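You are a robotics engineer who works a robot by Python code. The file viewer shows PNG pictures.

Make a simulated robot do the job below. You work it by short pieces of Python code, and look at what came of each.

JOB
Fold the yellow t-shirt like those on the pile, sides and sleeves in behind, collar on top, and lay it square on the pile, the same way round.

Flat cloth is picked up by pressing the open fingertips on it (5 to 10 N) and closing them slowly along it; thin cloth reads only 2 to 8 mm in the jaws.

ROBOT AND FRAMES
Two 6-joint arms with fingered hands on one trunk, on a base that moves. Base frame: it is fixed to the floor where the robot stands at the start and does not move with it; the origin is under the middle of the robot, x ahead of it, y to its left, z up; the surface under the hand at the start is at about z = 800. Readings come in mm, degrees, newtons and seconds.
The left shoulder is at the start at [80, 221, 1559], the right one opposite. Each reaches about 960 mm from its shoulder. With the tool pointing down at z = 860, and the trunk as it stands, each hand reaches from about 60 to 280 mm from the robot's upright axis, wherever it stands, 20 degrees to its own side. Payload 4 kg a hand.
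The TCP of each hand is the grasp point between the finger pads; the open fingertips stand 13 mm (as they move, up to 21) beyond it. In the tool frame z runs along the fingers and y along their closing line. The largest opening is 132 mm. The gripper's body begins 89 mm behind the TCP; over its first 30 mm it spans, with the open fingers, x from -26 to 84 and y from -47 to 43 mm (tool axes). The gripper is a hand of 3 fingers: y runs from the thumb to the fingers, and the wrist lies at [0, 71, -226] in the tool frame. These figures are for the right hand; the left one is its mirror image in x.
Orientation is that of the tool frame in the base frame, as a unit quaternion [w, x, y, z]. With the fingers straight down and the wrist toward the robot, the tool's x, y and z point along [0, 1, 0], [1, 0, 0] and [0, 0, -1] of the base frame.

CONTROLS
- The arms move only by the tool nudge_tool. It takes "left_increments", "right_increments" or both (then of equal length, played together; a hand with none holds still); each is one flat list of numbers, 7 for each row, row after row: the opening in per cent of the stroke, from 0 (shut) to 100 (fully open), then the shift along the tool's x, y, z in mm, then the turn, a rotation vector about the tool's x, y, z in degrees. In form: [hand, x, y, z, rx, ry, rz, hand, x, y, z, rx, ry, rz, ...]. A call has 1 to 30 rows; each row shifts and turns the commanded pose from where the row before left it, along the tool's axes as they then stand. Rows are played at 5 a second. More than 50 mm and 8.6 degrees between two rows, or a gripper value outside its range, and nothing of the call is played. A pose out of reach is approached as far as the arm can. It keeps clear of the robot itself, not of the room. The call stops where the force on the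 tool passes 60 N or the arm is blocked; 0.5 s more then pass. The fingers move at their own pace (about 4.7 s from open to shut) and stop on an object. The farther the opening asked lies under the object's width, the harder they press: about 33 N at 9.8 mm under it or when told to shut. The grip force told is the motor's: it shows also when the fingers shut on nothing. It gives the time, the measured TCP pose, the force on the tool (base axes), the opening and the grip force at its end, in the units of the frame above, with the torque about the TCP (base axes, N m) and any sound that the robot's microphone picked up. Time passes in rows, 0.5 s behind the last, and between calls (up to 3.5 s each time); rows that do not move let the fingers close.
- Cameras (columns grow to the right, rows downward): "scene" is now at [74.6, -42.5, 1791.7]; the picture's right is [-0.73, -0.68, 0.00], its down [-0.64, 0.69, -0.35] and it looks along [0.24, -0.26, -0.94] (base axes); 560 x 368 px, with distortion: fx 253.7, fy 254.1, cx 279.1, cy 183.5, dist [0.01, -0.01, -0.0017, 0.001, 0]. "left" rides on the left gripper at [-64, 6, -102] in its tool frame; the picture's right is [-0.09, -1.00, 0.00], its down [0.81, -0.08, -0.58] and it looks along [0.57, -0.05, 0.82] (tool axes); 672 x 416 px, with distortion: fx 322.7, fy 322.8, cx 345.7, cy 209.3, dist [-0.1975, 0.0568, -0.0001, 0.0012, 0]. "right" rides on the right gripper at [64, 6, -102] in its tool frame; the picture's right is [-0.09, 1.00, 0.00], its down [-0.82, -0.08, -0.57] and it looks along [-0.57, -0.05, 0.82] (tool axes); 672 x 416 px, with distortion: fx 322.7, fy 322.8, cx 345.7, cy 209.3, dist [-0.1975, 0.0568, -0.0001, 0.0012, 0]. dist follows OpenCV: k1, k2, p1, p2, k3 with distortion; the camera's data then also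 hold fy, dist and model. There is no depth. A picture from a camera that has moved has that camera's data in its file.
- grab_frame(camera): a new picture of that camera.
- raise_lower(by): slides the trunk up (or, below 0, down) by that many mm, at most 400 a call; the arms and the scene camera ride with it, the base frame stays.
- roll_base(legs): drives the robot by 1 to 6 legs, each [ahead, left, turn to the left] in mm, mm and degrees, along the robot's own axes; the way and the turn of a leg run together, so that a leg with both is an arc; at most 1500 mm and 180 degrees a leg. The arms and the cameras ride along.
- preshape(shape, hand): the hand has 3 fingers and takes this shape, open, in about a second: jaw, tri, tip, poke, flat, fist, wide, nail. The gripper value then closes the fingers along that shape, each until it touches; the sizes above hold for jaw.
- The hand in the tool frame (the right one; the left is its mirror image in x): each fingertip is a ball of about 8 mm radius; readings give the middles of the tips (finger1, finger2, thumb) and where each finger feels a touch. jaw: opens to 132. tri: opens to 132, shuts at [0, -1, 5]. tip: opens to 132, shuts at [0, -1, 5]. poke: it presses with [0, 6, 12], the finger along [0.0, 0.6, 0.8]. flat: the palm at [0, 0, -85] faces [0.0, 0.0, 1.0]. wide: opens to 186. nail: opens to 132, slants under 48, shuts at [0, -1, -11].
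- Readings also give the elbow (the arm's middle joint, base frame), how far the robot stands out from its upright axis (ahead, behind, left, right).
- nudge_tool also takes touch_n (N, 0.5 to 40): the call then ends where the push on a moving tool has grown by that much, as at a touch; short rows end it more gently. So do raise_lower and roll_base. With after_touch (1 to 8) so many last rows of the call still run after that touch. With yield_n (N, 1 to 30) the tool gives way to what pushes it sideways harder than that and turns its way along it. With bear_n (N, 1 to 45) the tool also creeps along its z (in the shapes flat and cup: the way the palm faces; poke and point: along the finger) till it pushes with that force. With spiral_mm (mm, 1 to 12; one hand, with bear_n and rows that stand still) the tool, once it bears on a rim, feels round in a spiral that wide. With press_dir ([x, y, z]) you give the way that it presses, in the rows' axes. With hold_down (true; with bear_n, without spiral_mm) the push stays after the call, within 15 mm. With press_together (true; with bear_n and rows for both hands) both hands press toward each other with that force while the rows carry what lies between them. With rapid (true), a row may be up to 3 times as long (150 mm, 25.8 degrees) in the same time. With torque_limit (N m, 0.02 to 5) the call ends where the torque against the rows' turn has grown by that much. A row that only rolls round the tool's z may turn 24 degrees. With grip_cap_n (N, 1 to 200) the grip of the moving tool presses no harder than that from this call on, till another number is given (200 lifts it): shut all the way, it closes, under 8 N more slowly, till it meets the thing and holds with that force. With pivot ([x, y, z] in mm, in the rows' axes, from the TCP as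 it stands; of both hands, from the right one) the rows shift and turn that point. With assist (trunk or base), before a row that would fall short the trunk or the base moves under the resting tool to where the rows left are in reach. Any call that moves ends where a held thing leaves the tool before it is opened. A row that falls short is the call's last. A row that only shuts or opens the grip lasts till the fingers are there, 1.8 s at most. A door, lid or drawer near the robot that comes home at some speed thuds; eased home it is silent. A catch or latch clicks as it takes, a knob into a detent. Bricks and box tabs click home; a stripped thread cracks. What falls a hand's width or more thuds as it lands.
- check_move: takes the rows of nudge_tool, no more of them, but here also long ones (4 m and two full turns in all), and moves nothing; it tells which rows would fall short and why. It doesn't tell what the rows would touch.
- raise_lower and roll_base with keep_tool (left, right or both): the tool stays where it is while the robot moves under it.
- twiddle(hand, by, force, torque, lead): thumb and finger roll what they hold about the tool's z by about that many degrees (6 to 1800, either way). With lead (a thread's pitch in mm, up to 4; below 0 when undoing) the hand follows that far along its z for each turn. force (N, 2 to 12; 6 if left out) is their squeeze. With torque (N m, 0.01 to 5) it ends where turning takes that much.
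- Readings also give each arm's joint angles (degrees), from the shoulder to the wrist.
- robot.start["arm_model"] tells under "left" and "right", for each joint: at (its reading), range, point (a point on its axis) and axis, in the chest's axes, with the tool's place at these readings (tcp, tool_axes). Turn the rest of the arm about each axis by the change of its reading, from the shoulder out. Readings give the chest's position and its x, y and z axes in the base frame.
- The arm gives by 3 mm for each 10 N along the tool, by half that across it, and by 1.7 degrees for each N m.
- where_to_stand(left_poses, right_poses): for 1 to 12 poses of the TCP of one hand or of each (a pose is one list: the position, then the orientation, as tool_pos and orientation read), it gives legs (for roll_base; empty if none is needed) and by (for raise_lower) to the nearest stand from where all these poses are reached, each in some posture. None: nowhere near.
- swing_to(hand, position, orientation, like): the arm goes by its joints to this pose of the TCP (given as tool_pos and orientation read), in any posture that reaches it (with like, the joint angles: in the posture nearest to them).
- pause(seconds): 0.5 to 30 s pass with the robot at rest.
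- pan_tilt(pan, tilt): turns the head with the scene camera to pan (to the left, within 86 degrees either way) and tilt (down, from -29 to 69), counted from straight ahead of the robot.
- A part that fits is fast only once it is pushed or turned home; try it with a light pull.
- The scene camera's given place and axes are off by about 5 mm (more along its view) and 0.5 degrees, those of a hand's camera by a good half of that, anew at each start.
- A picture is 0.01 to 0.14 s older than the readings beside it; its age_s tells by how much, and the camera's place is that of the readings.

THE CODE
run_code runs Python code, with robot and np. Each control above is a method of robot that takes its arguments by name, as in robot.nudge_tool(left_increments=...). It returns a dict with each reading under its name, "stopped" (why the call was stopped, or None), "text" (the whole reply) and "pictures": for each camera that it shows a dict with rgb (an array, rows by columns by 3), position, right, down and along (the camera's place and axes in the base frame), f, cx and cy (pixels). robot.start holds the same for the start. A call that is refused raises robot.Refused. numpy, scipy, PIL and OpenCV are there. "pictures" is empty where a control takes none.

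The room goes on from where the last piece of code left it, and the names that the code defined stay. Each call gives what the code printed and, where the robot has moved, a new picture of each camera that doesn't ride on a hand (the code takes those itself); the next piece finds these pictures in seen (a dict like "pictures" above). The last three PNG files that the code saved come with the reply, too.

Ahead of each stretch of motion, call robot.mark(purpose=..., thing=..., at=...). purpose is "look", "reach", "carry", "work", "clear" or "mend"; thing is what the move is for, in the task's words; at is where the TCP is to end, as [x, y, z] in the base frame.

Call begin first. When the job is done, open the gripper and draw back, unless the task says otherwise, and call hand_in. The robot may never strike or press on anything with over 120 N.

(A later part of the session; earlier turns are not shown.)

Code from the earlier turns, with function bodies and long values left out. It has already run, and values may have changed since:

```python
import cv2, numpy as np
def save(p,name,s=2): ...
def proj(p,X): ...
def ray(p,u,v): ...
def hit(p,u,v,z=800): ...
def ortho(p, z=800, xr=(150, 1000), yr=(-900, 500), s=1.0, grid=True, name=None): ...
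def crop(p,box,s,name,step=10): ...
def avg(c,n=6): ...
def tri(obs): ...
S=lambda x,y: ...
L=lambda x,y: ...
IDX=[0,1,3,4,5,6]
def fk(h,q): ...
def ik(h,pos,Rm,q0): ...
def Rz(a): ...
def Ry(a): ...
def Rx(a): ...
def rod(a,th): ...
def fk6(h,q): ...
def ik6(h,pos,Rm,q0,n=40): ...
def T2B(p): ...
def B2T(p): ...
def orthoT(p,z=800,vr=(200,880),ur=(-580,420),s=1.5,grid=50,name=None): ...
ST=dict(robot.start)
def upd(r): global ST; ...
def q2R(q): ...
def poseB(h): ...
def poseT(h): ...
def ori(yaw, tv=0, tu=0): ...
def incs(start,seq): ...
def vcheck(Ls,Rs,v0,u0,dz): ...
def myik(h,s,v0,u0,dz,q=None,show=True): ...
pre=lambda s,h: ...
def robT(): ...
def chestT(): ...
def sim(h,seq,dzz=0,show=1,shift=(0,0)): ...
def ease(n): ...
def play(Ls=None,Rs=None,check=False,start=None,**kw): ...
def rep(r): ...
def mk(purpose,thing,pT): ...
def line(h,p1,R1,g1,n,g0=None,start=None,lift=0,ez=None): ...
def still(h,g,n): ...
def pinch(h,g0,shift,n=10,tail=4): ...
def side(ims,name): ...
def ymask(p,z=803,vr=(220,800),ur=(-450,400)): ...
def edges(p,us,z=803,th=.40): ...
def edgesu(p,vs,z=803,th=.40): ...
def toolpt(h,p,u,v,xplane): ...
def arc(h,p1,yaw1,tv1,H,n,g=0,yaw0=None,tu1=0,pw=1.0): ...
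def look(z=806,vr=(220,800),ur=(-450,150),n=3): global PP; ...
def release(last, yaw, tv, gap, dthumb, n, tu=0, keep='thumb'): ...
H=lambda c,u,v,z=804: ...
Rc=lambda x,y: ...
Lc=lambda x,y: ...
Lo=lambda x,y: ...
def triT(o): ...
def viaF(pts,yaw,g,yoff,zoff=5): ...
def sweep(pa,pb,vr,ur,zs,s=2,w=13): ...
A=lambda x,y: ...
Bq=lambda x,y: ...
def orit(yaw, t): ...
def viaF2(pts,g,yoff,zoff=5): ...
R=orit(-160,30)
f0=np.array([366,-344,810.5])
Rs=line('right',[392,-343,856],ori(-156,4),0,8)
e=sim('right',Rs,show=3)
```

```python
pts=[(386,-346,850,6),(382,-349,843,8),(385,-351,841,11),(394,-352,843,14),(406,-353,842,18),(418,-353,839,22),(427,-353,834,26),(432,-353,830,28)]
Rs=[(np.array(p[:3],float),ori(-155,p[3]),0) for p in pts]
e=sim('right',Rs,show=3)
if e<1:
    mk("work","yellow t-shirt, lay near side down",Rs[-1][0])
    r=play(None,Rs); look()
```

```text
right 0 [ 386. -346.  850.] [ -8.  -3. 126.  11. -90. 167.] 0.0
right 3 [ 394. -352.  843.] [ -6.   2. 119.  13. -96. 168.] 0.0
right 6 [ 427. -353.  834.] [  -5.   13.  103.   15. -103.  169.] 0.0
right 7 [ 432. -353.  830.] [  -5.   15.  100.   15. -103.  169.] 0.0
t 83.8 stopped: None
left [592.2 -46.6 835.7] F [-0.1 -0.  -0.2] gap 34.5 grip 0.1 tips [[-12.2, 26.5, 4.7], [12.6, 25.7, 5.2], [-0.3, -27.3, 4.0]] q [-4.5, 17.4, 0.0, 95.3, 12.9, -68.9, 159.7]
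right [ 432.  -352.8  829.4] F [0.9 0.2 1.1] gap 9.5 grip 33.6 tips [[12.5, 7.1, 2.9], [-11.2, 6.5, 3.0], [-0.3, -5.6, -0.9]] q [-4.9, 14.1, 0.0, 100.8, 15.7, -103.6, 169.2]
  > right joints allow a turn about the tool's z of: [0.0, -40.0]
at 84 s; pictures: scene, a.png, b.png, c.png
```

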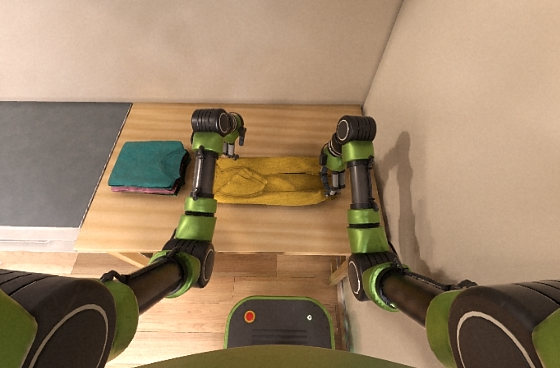

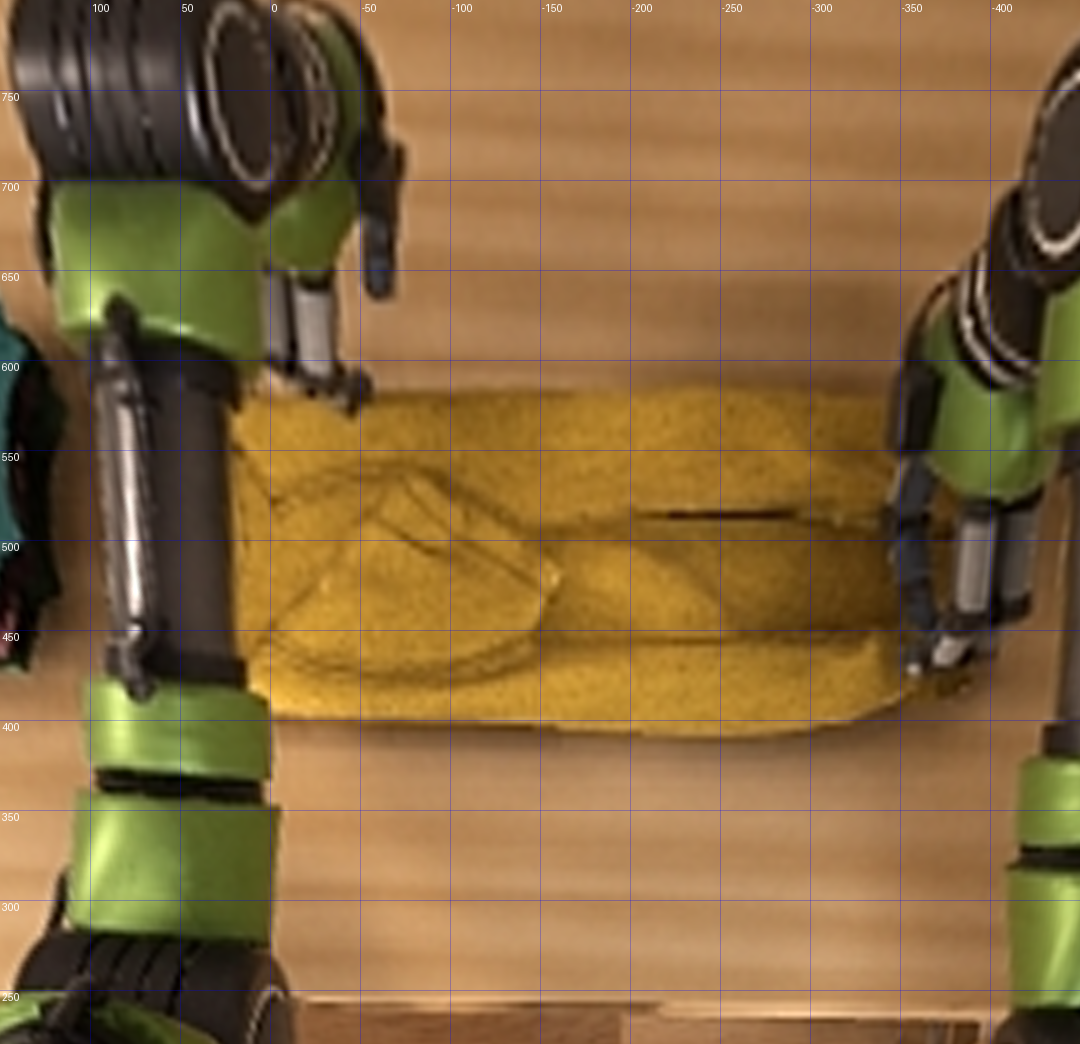

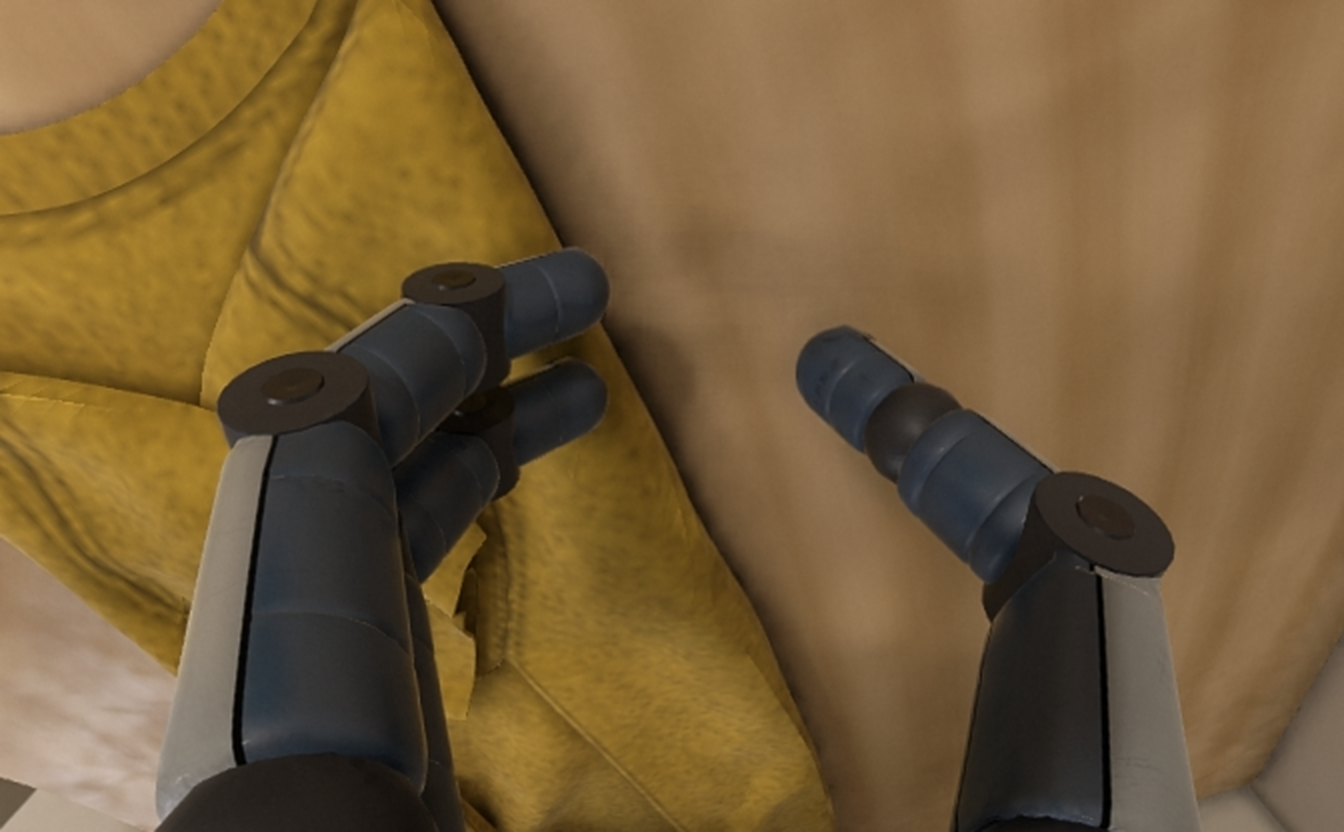

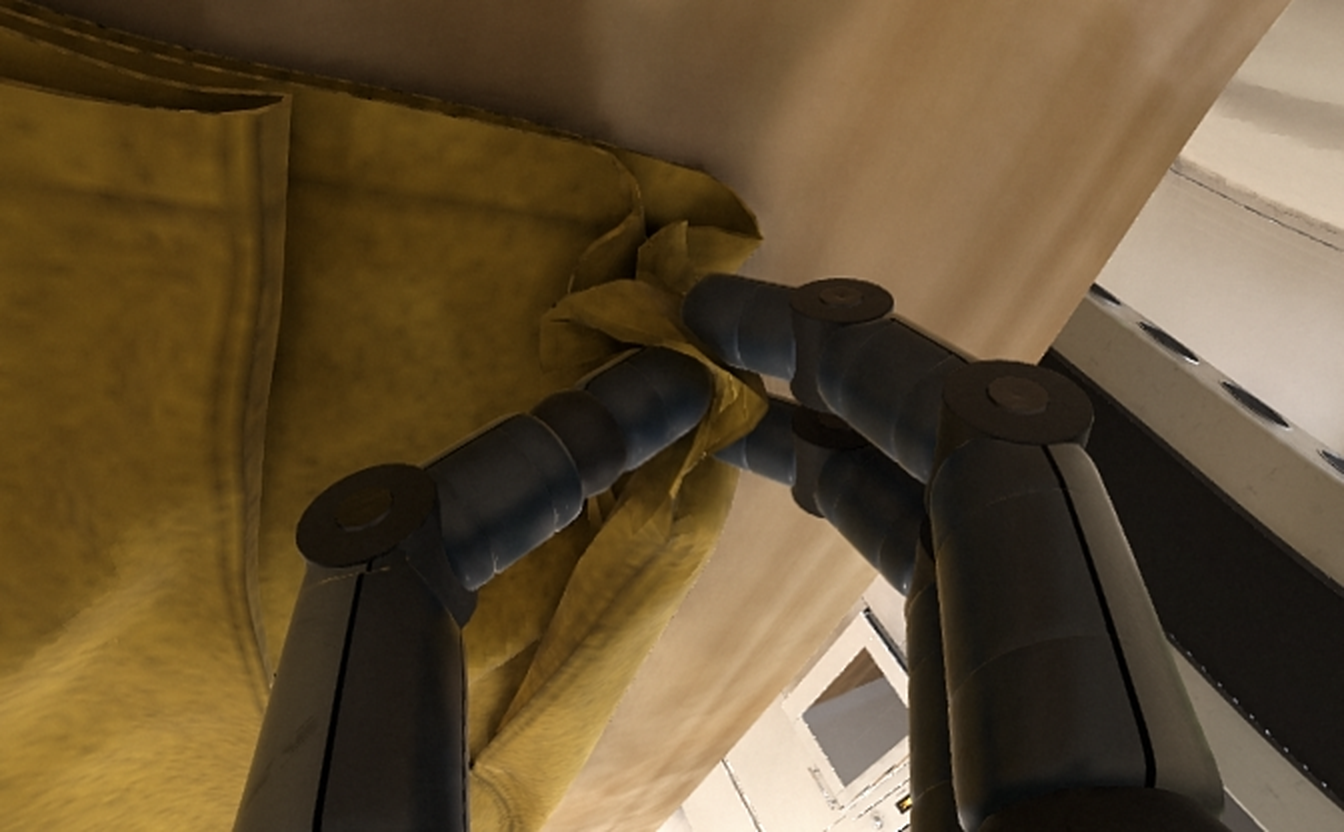

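```python
p,R=poseT('right')
Rs=release((p,R,0),-157,-4,28,[5,0,-2],7,keep='fingers')
f=Rs[-1][0]+Rs[-1][1]@np.array([0,22,5]); print(f)
Rs+=line('right',Rs[-1][0]+[56,0,0],ori(-157,-8),21,8,start=Rs[-1][:2])
e=sim('right',Rs,show=3)
if e<1:
    mk("work","yellow t-shirt, smooth near flap",Rs[-1][0])
    r=play(None,Rs); look()
```

```text
[ 431.49866858 -355.37287647  825.17118954]
right 0 [ 435. -352.  829.] [  -5.   12.  103.   15. -100.  168.] 0.0
right 3 [ 443. -349.  829.] [ -6.   6. 112.  12. -89. 167.] 0.0
right 6 [ 451. -347.  832.] [ -8.  -2. 119.  10. -75. 165.] 0.0
right 9 [ 469. -347.  832.] [ -7.   0. 116.  10. -73. 165.] 0.1
right 12 [ 498. -347.  832.] [ -7.   3. 113.  10. -70. 164.] 0.1
right 14 [ 507. -347.  832.] [ -7.   4. 111.  10. -69. 163.] 0.0
t 87.2 stopped: None
left [592.1 -46.6 835.7] F [-0.1  0.2  0. ] gap 34.5 grip 0.1 tips [[-12.2, 26.5, 4.7], [12.6, 25.7, 5.2], [-0.3, -27.3, 4.0]] q [-4.5, 17.4, 0.0, 95.2, 12.9, -68.9, 159.7]
right [ 507.3 -346.5  830.9] F [-1.1  0.2 -0.1] gap 28.2 grip 0.1 tips [[11.8, 22.3, 5.1], [-12.2, 22.3, 5.1], [-0.1, -22.8, 3.6]] q [-7.2, 3.9, 0.0, 111.8, 10.1, -69.4, 163.2]
  > right joints allow a turn about the tool's z of: [0.0, -80.0]
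at 88 s; pictures: scene, a.png, b.png, c.png
```

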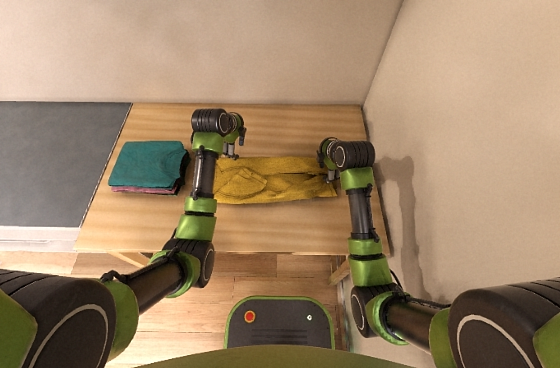

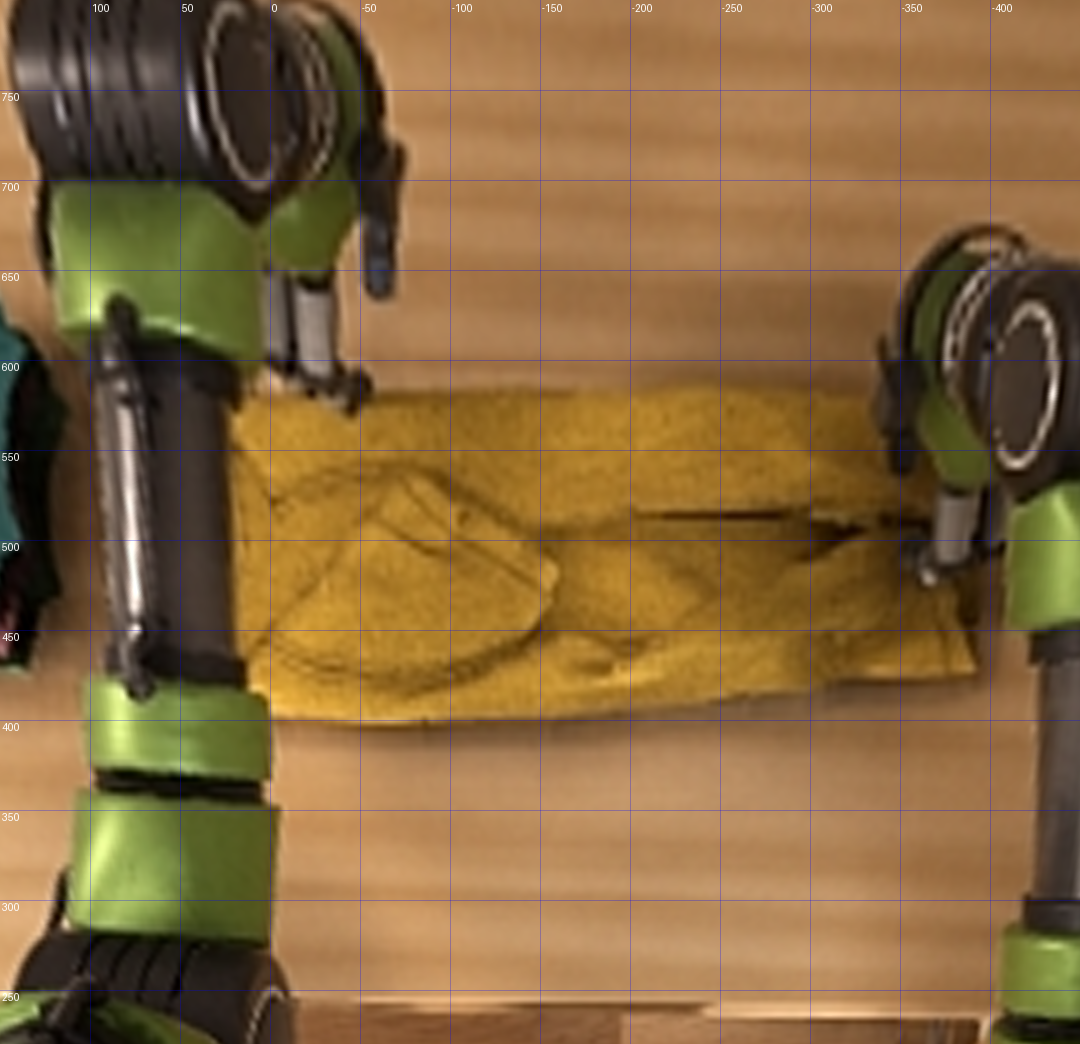

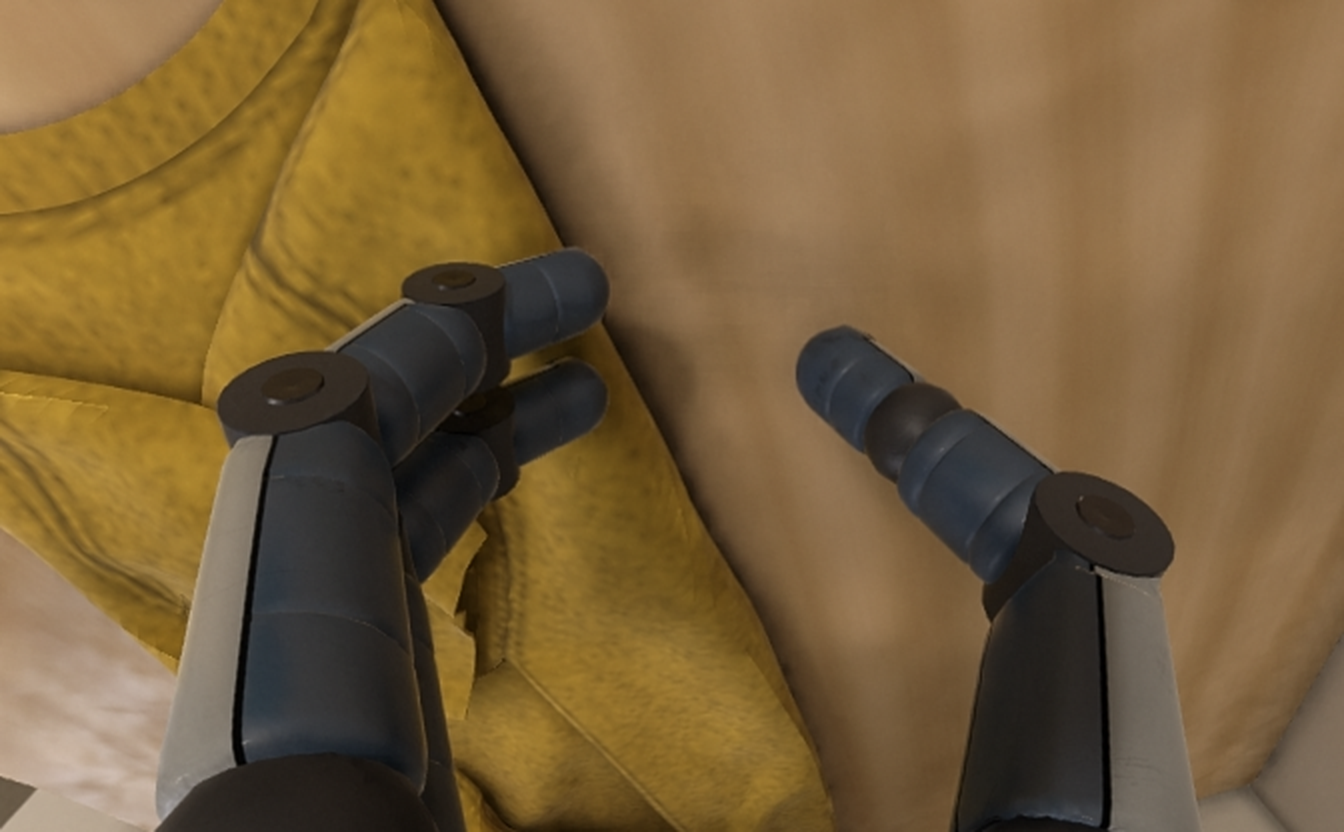

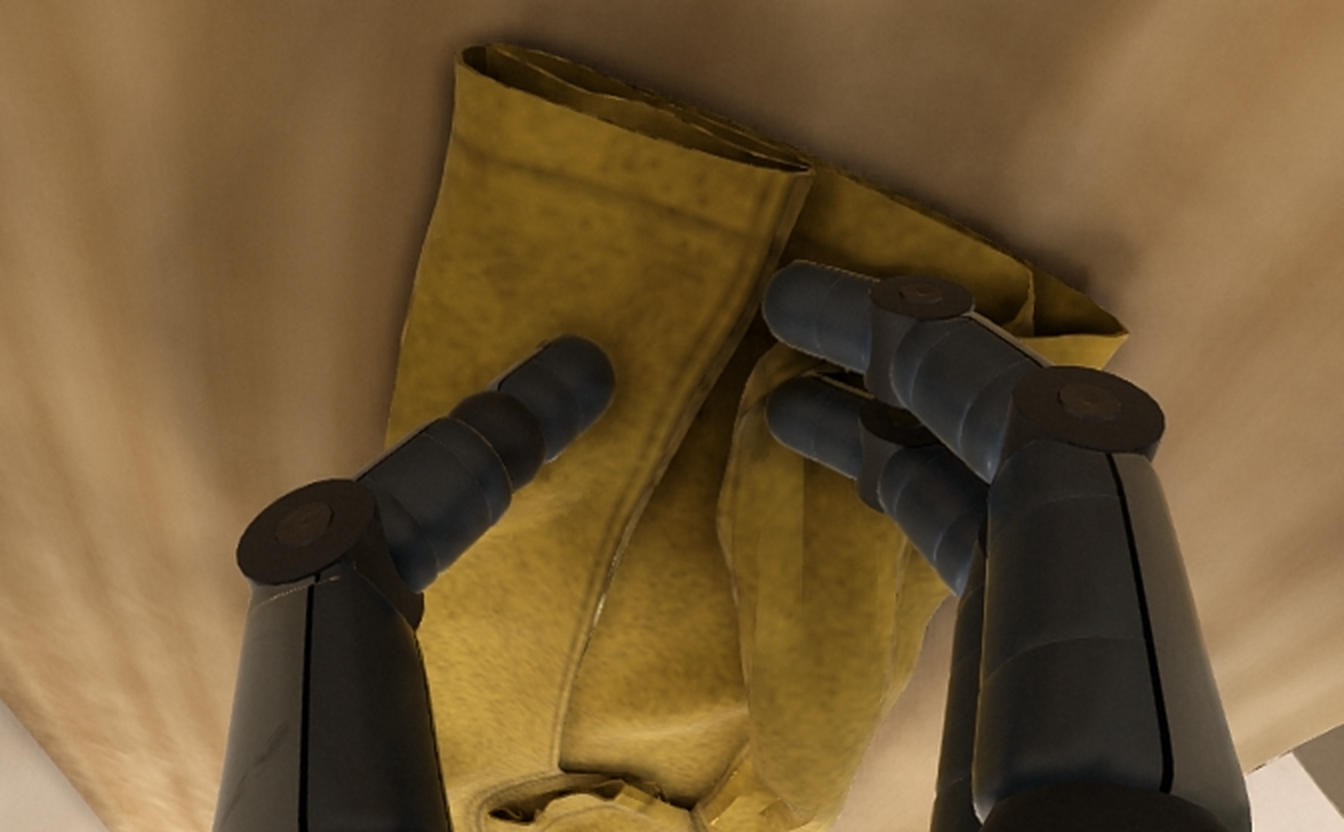

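```python
def simq(h,seq,dzz=0,shift=(0,0),q=None,head=0):
    c,A=chestT(); c=c+[shift[0],shift[1],dzz]; A=Rz(robT()[2]+head)
    q=np.array(ST[h+'_joint angles'])[IDX] if q is None else q; out=[]
    for (p,R,g) in seq:
        q,e=ik6(h,A.T@(np.array(p)-c),A.T@R,q,80)
        pts=fk6(h,q)[2]@A.T+c
        out.append((q.copy(),e,pts))
    return out
def segd(a,b,c,d):
    t=np.linspace(0,1,15)[:,None]; P=a+(b-a)*t; Q=c+(d-c)*t
    return np.linalg.norm(P[:,None]-Q[None],axis=2).min()
def caps(h,pose,pts):
    p,R,g=pose; sx=1 if h=='right' else -1; w=lambda x:np.array(p)+R@np.array(x,float); o=max(0,g*1.32-8)/2
    return {'fore':(pts[2],pts[3],52),'fore2':(pts[3],pts[4],48),'wrist':(pts[4],pts[4],62),'neck':(pts[4],pts[5],42),'body':(pts[5],w([0,0,-110]),38),
      'cam':(w([30*sx,6,-115]),w([75*sx,6,-108]),18),'back':(w([-30*sx,0,-125]),w([-35*sx,0,-125]),14),'fing':(w([0,41+o*.8,-43]),w([0,30,-90]),25),'thumb':(w([0,-43-o*.8,-43]),w([0,-30,-90]),14),'tip':(w([0,0,0]),w([0,0,-15]),25+o)}
def both(Ls,Rs,show=1,**kw):
    a=simq('left',Ls,**kw); b=simq('right',Rs,**kw); worst=0; clr=1e9
    for i in range(len(Ls)):
        ca=caps('left',Ls[i],a[i][2]); cb=caps('right',Rs[i],b[i][2])
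        d,n=min((segd(*x[:2],*y[:2])-x[2]-y[2],k+'/'+m) for k,x in ca.items() for m,y in cb.items())
        umin=min(min(x[0][1],x[1][1])-x[2] for x in cb.values())
        worst=max(worst,a[i][1],b[i][1]); clr=min(clr,d)
        if (show and (i%show==0 or i==len(Ls)-1)) or max(a[i][1],b[i][1])>1 or d<5: print(i,np.round(Ls[i][0]),a[i][0].round(0),round(a[i][1]),'|',b[i][0].round(0),round(b[i][1]),'clear',round(d),n,'umin',round(umin))
    return worst,clr
for dzz,sh in ((90,0),(90,60),(130,60)):
    print(dzz,sh)
    Ls=[([557,-365,816],ori(125),25),([557,-330,920],ori(125,0,8),0),([560,-180,985],ori(125,0,18),0),([562,-30,920],ori(125,0,28),0),([562,20,845],ori(125,0,35),0)]
    Rs=[([438,-365,816],ori(-130),25),([436,-330,920],ori(-128,0,8),0),([432,-180,985],ori(-120,0,18),0),([430,-30,920],ori(-112,0,28),0),([430,20,845],ori(-110,0,35),0)]
    both(Ls,Rs,dzz=dzz,shift=(0,sh))
```

```text
90 0
0 [ 557 -365  816] [-34.  37.  46.  19. -47. 150.] 0 | [ -0.  -2. 102.  31. -74. 129.] 0 clear 17 fing/thumb umin -481
1 [ 557 -330  920] [-28.  29.  75.  25. -64. 152.] 0 | [-10.   3. 116.  19. -89. 141.] 0 clear 19 back/cam umin -464
2 [ 560 -180  985] [ -9.  23.  94.  43. -80. 144.] 0 | [ -34.   18.  108.    4. -100.  153.] 0 clear 15 back/cam umin -390
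3 [562 -30 920] [ 12.  21.  81.  62. -85. 123.] 0 | [-49.  34.  70.  -4. -87. 157.] 0 clear -14 fore2/neck umin -293
4 [562  20 845] [ 19.  25.  58.  71. -85. 105.] 0 | [-53.  57.  12.  -9. -59. 164.] 0 clear -31 fore2/neck umin -204
90 60
0 [ 557 -365  816] [-38.  52.  18.  20. -33. 150.] 0 | [  9.  -1. 101.  34. -79. 121.] 0 clear 17 fing/thumb umin -481
1 [ 557 -330  920] [-33.  35.  66.  22. -59. 155.] 0 | [ -1.   2. 117.  23. -92. 134.] 0 clear 19 back/cam umin -416
2 [ 560 -180  985] [-15.  24.  91.  40. -75. 148.] 0 | [ -27.   14.  114.    7. -102.  147.] 0 clear 15 back/cam umin -357
3 [562 -30 920] [  5.  19.  83.  61. -79. 127.] 0 | [-45.  26.  82.  -3. -92. 153.] 0 clear -1 fore2/neck umin -272
4 [562  20 845] [ 13.  22.  64.  71. -79. 109.] 0 | [-50.  37.  51.  -8. -77. 157.] 0 clear -17 fore2/neck umin -218
130 60
0 [ 557 -365  816] [-38.  55.   6.  23. -24. 146.] 29 | [  9.  -1.  95.  35. -73. 117.] 0 clear 17 fing/thumb umin -481
1 [ 557 -330  920] [ -33.   37.   56.   24.  -53. -172.] 138 | [ -1.  -0. 112.  23. -86. 131.] 0 clear 19 back/cam umin -416
2 [ 560 -180  985] [ -15.   26.   84.   41.  -71. -172.] 167 | [-27.  11. 110.   7. -96. 146.] 0 clear 15 back/cam umin -365
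3 [562 -30 920] [   6.   28.   67.   62.  -76. -172.] 260 | [-45.  25.  77.  -3. -86. 153.] 0 clear 3 fore2/wrist umin -276
4 [562  20 845] [  16.   51.    7.   80.  -72. -172.] 386 | [-50.  39.  40.  -8. -69. 158.] 0 clear 5 fore/wrist umin -210
at 88 s; pictures: none, as the robot has not moved
```

```python
mk("reach","yellow t-shirt, hem corners",[440,-365,816])
r=upd(robot.raise_lower(by=80)); rep(r)
Pa={c:avg(c,3) for c in ['scene','left','right']}
Ls=line('left',[560,-352,895],ori(125),26,11,g0=27); Rs=line('right',[432,-362,885],ori(-130),26,11,g0=21)
w,c=both(Ls,Rs,show=3)
if w<1 and c>5:
    r=play(Ls,Rs); look()
    orthoT(PP['scene'],z=810,vr=(330,680),ur=(-450,400),s=1.9,name='a.png')
```

```text
t 89.9 stopped: None
left [592.3 -46.5 915.1] F [-0.4 -0.1 -0.5] gap 34.5 grip 0.1 tips [[-12.2, 26.5, 4.7], [12.6, 25.7, 5.2], [-0.3, -27.3, 4.0]] q [-4.5, 17.4, 0.0, 95.2, 12.9, -68.9, 159.6]
right [ 507.7 -346.5  910.6] F [ 0.1  0.5 -0.3] gap 28.2 grip 0.1 tips [[11.8, 22.3, 5.1], [-12.2, 22.3, 5.1], [-0.1, -22.8, 3.6]] q [-7.2, 3.8, 0.0, 111.8, 10.1, -69.3, 163.2]
0 [591. -61. 914.] [ -6.  18.  93.  13. -69. 160.] 0 | [ -7.   4. 111.  12. -70. 161.] 0 clear 212 back/back umin -467
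3 [ 582. -139.  909.] [-14.  20.  90.  13. -69. 159.] 0 | [ -5.   2. 112.  17. -73. 154.] 0 clear 143 tip/thumb umin -470
6 [ 570. -259.  901.] [-25.  26.  79.  14. -67. 158.] 0 | [ -2.   0. 114.  25. -80. 143.] 0 clear 49 tip/thumb umin -473
9 [ 562. -337.  896.] [-31.  33.  68.  16. -64. 155.] 0 | [ -1.  -1. 114.  29. -84. 137.] 0 clear 27 fing/thumb umin -477
10 [ 560. -352.  895.] [-32.  34.  65.  16. -63. 155.] 0 | [ -1.  -1. 114.  29. -85. 136.] 0 clear 27 fing/thumb umin -478
t 93.4 stopped: None
left [ 559.9 -352.2  896.1] F [ 0.2 -0.3 -0.3] gap 34.0 grip 0.2 tips [[-12.8, 24.9, 4.7], [12.6, 25.7, 5.2], [-0.3, -27.3, 4.0]] q [-32.6, 33.6, 0.0, 67.6, 15.5, -64.2, 155.3]
right [ 431.6 -362.4  885. ] F [0.8 0.4 0.4] gap 33.5 grip 0.0 tips [[12.0, 24.7, 5.1], [-11.4, 25.7, 5.0], [-0.6, -25.7, 4.2]] q [-1.2, -1.4, 0.0, 115.1, 28.8, -85.0, 136.4]
  > left joints allow a turn about the tool's z of: [80.0, -10.0]
  > right joints allow a turn about the tool's z of: [30.0, -50.0]
at 93 s; pictures: scene, b.png, c.png, a.png
```

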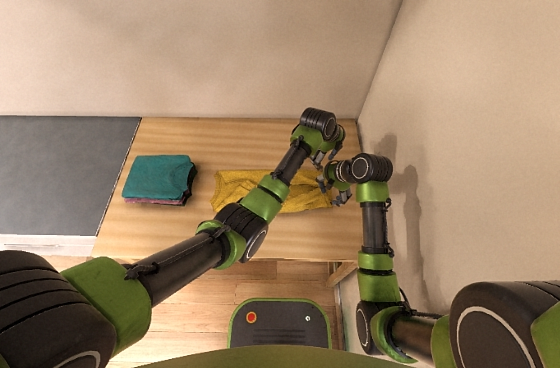

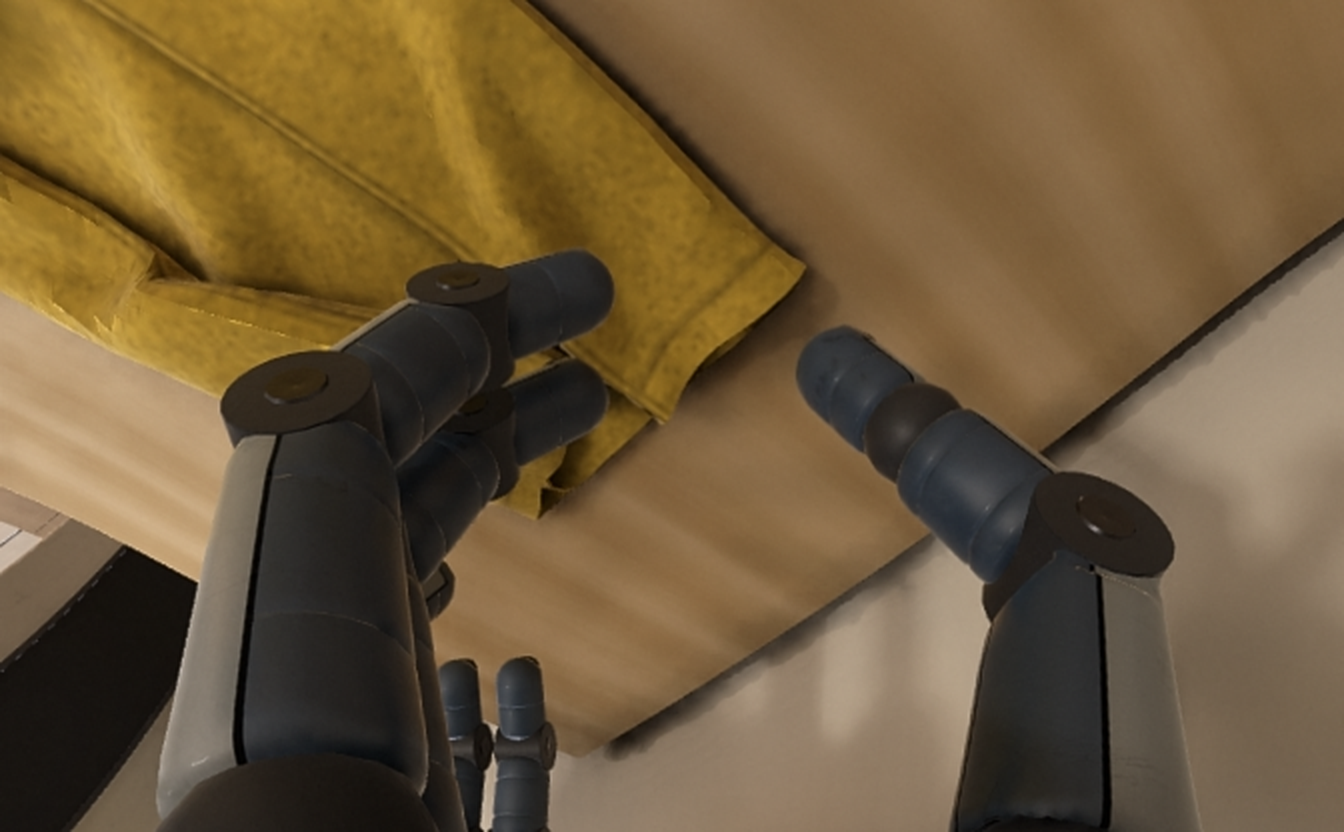

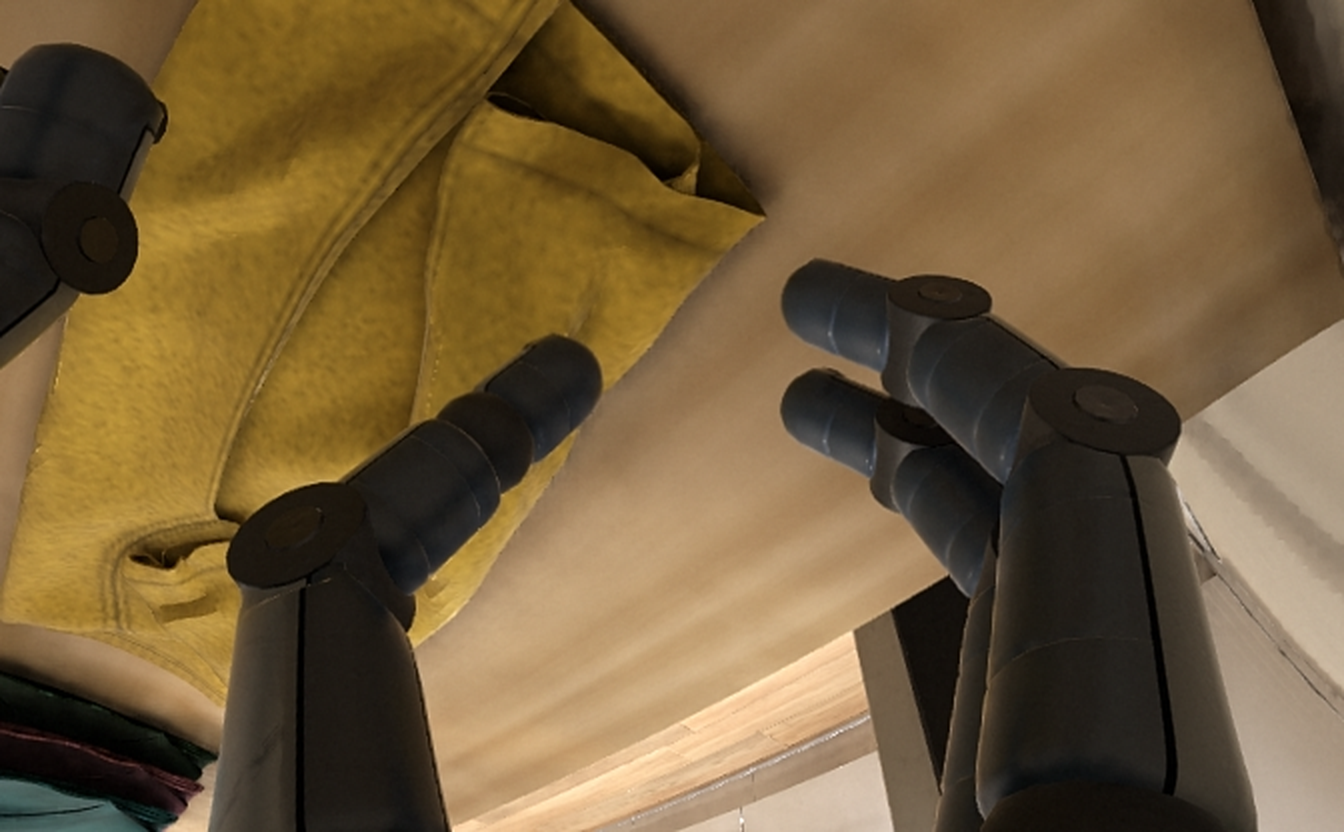

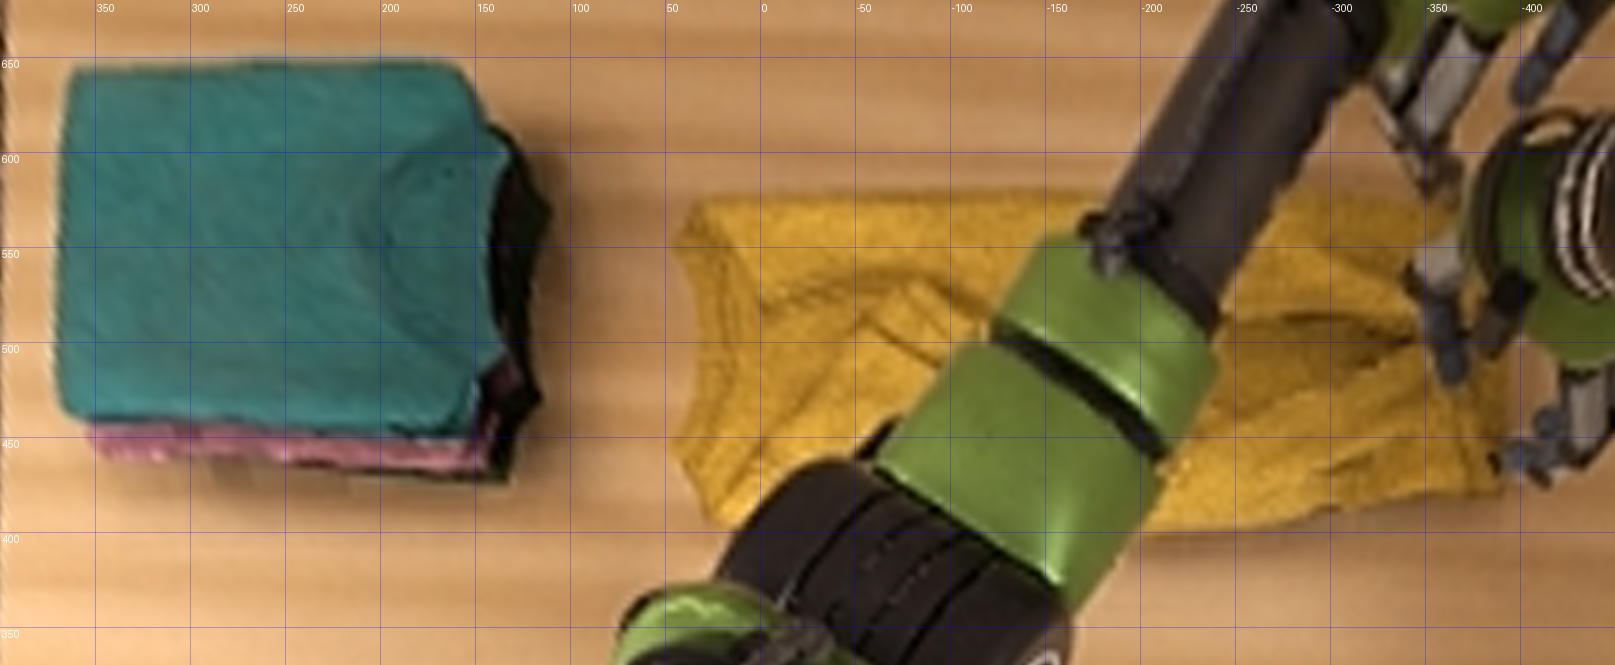

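```python
Lc=lambda x,y:(PP['left'],x/2-.25,y/2-.25); Rc=lambda x,y:(PP['right'],x/2-.25,y/2-.25)
print('near corner',triT([Lc(538,518),Rc(765,216)]))
print('far corner',H('left',806,267,810),H('left',806,267,815),'far flap corner',H('left',664,423,810))
print('near flap corner',H('right',487,97,815))
save(Pa['left'],'a.png'); save(Pa['right'],'b.png')
orthoT(Pa['scene'],z=810,vr=(330,680),ur=(-450,400),s=1.9,name='c.png')
```

```text
near corner (array([ 420.3, -382.4,  799.8]), array([1., 1.]))
far corner [ 574.6 -385.6  810. ] [ 575.5 -383.6  815. ] far flap corner [ 500.3 -389.2  810. ]
near flap corner [ 498.6 -356.6  815. ]
at 93 s; pictures: a.png, b.png, c.png
```

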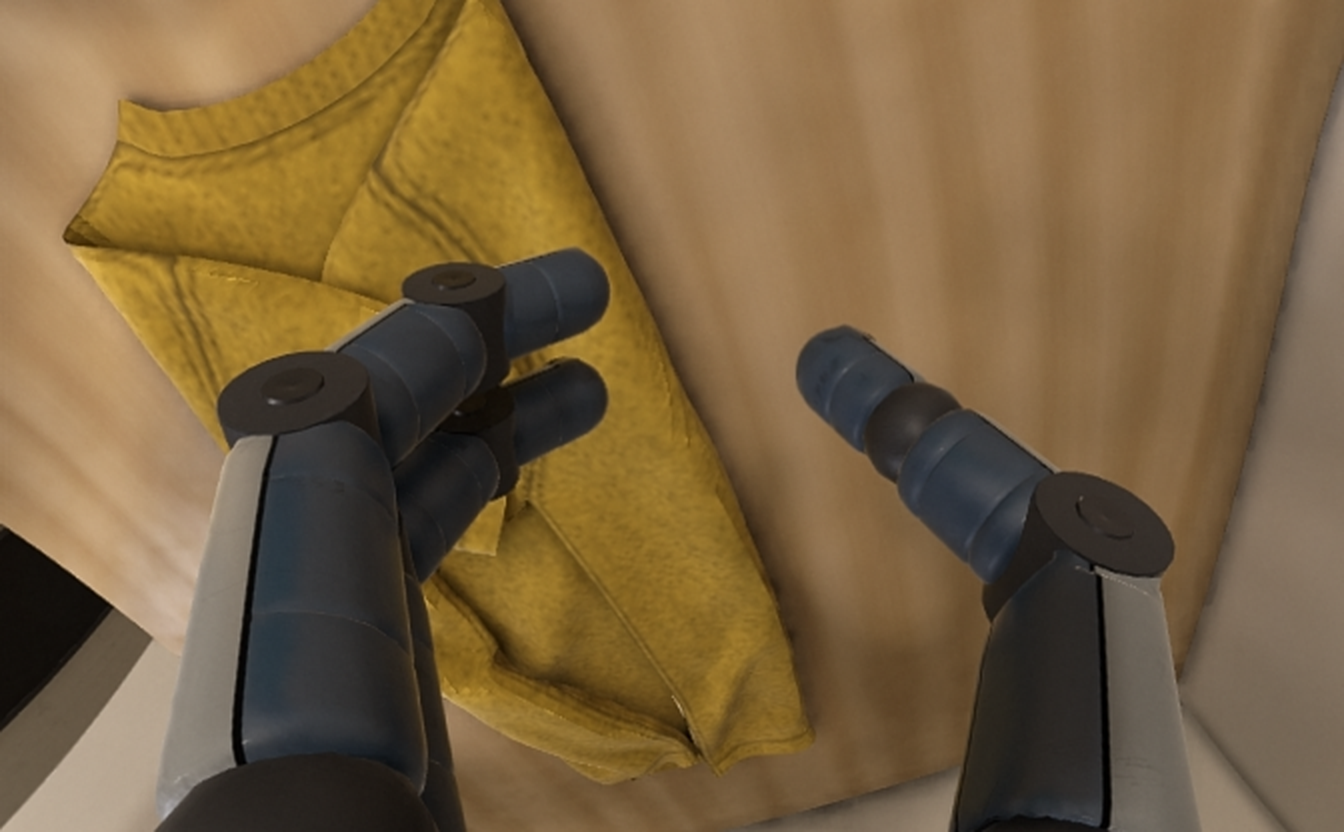

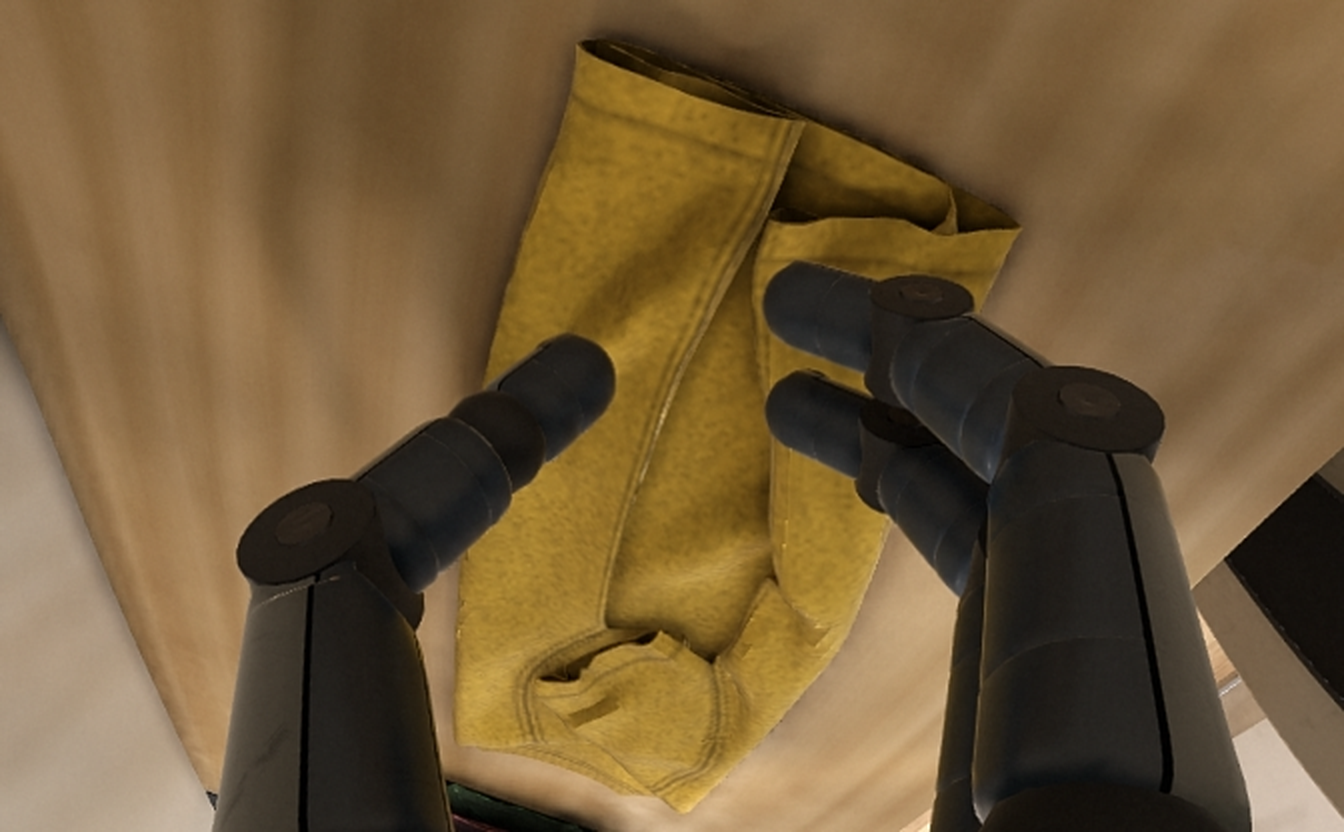

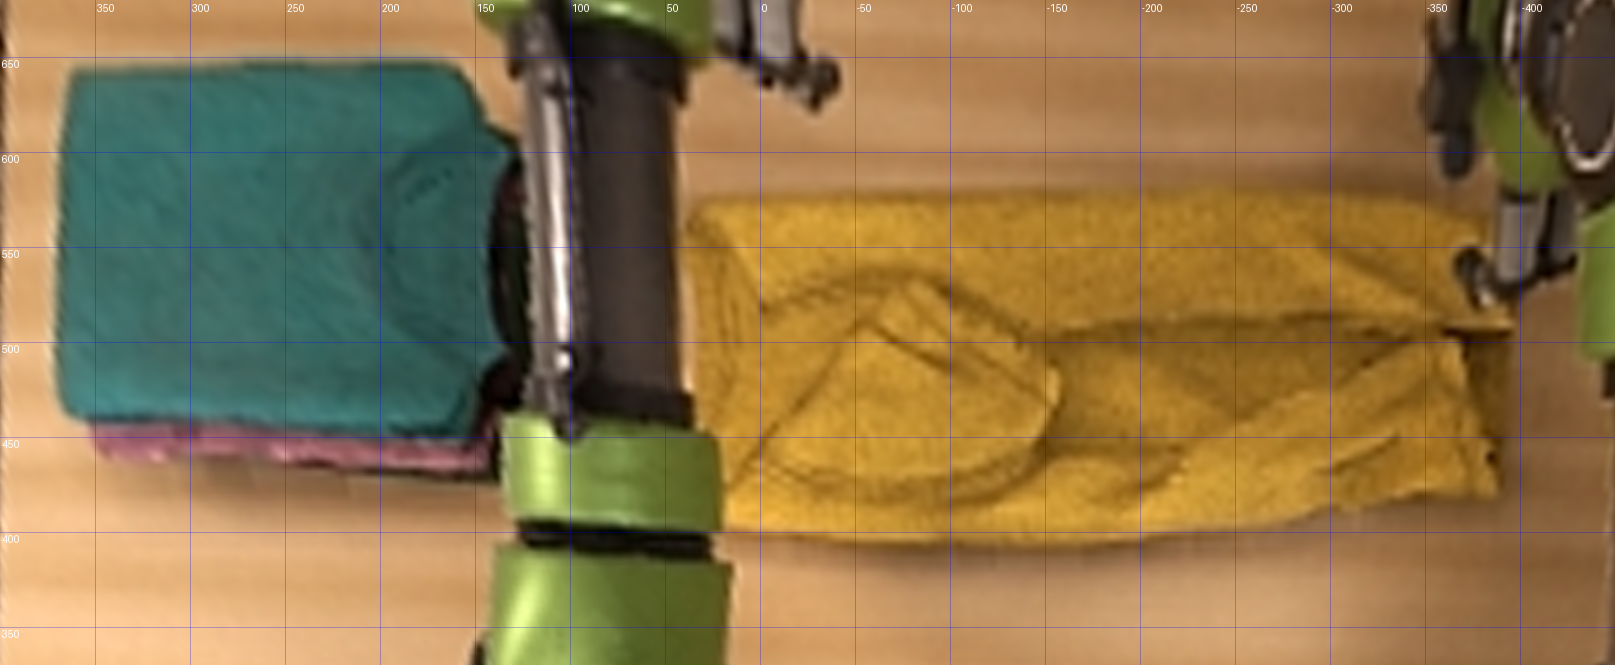

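```python
Ls=line('left',[560,-360,826],ori(125),26,6); Rs=line('right',[438,-360,826],ori(-130),26,6)
w,c=both(Ls,Rs,show=3)
if w<1 and c>5:
    r=play(Ls,Rs)
    if not r['stopped']: r=play(still('left',26,5),still('right',26,5),bear_n=7)
    look()
```

```text
0 [ 560. -353.  889.] [-33.  34.  65.  16. -62. 155.] 0 | [ -1.  -1. 113.  29. -84. 136.] 0 clear 26 fing/thumb umin -478
3 [ 560. -358.  845.] [-33.  35.  56.  17. -55. 152.] 0 | [ -1.  -2. 108.  29. -79. 133.] 0 clear 21 fing/thumb umin -477
5 [ 560. -360.  826.] [-33.  36.  51.  18. -51. 151.] 0 | [ -1.  -2. 105.  30. -76. 131.] 0 clear 19 fing/thumb umin -476
t 95.3 stopped: None
left [ 560.4 -360.   826. ] F [-0.1 -0.2  0.4] gap 34.0 grip 0.1 tips [[-12.8, 24.9, 4.7], [12.6, 25.7, 5.2], [-0.3, -27.3, 4.0]] q [-33.0, 34.8, 0.0, 53.9, 17.9, -51.9, 151.5]
right [ 438.  -359.7  826.4] F [0.1 0.2 0.8] gap 33.5 grip 0.1 tips [[12.0, 24.7, 5.1], [-11.4, 25.7, 5.0], [-0.6, -25.7, 4.2]] q [-1.5, -2.1, 0.0, 105.9, 29.8, -76.6, 131.4]
  > left joints allow a turn about the tool's z of: [50.0, -10.0]
  > right joints allow a turn about the tool's z of: [30.0, -60.0]
t 96.9 stopped: None
left [ 560.4 -359.6  817.7] F [-2.   0.2  5.9] gap 35.0 grip 0.1 tips [[-12.8, 24.9, 4.7], [12.6, 25.7, 5.2], [-0.3, -27.3, 4.0]] q [-33.0, 35.3, 0.0, 51.5, 18.3, -50.3, 150.8]
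right [ 438.2 -359.7  819.5] F [-0.3 -0.1  2.2] gap 34.0 grip 0.0 tips [[12.0, 24.7, 5.1], [-11.4, 25.7, 5.0], [-0.6, -25.7, 4.2]] q [-1.4, -2.1, 0.0, 104.7, 30.0, -75.6, 130.8]
  > left_mean force: [-0.82, 0.17, 3.12]
  > right_mean force: [-0.02, 0.05, 1.24]
  > left joints allow a turn about the tool's z of: [50.0, -10.0]
  > right joints allow a turn about the tool's z of: [30.0, -60.0]
at 98 s; pictures: scene, a.png, b.png, c.png
```

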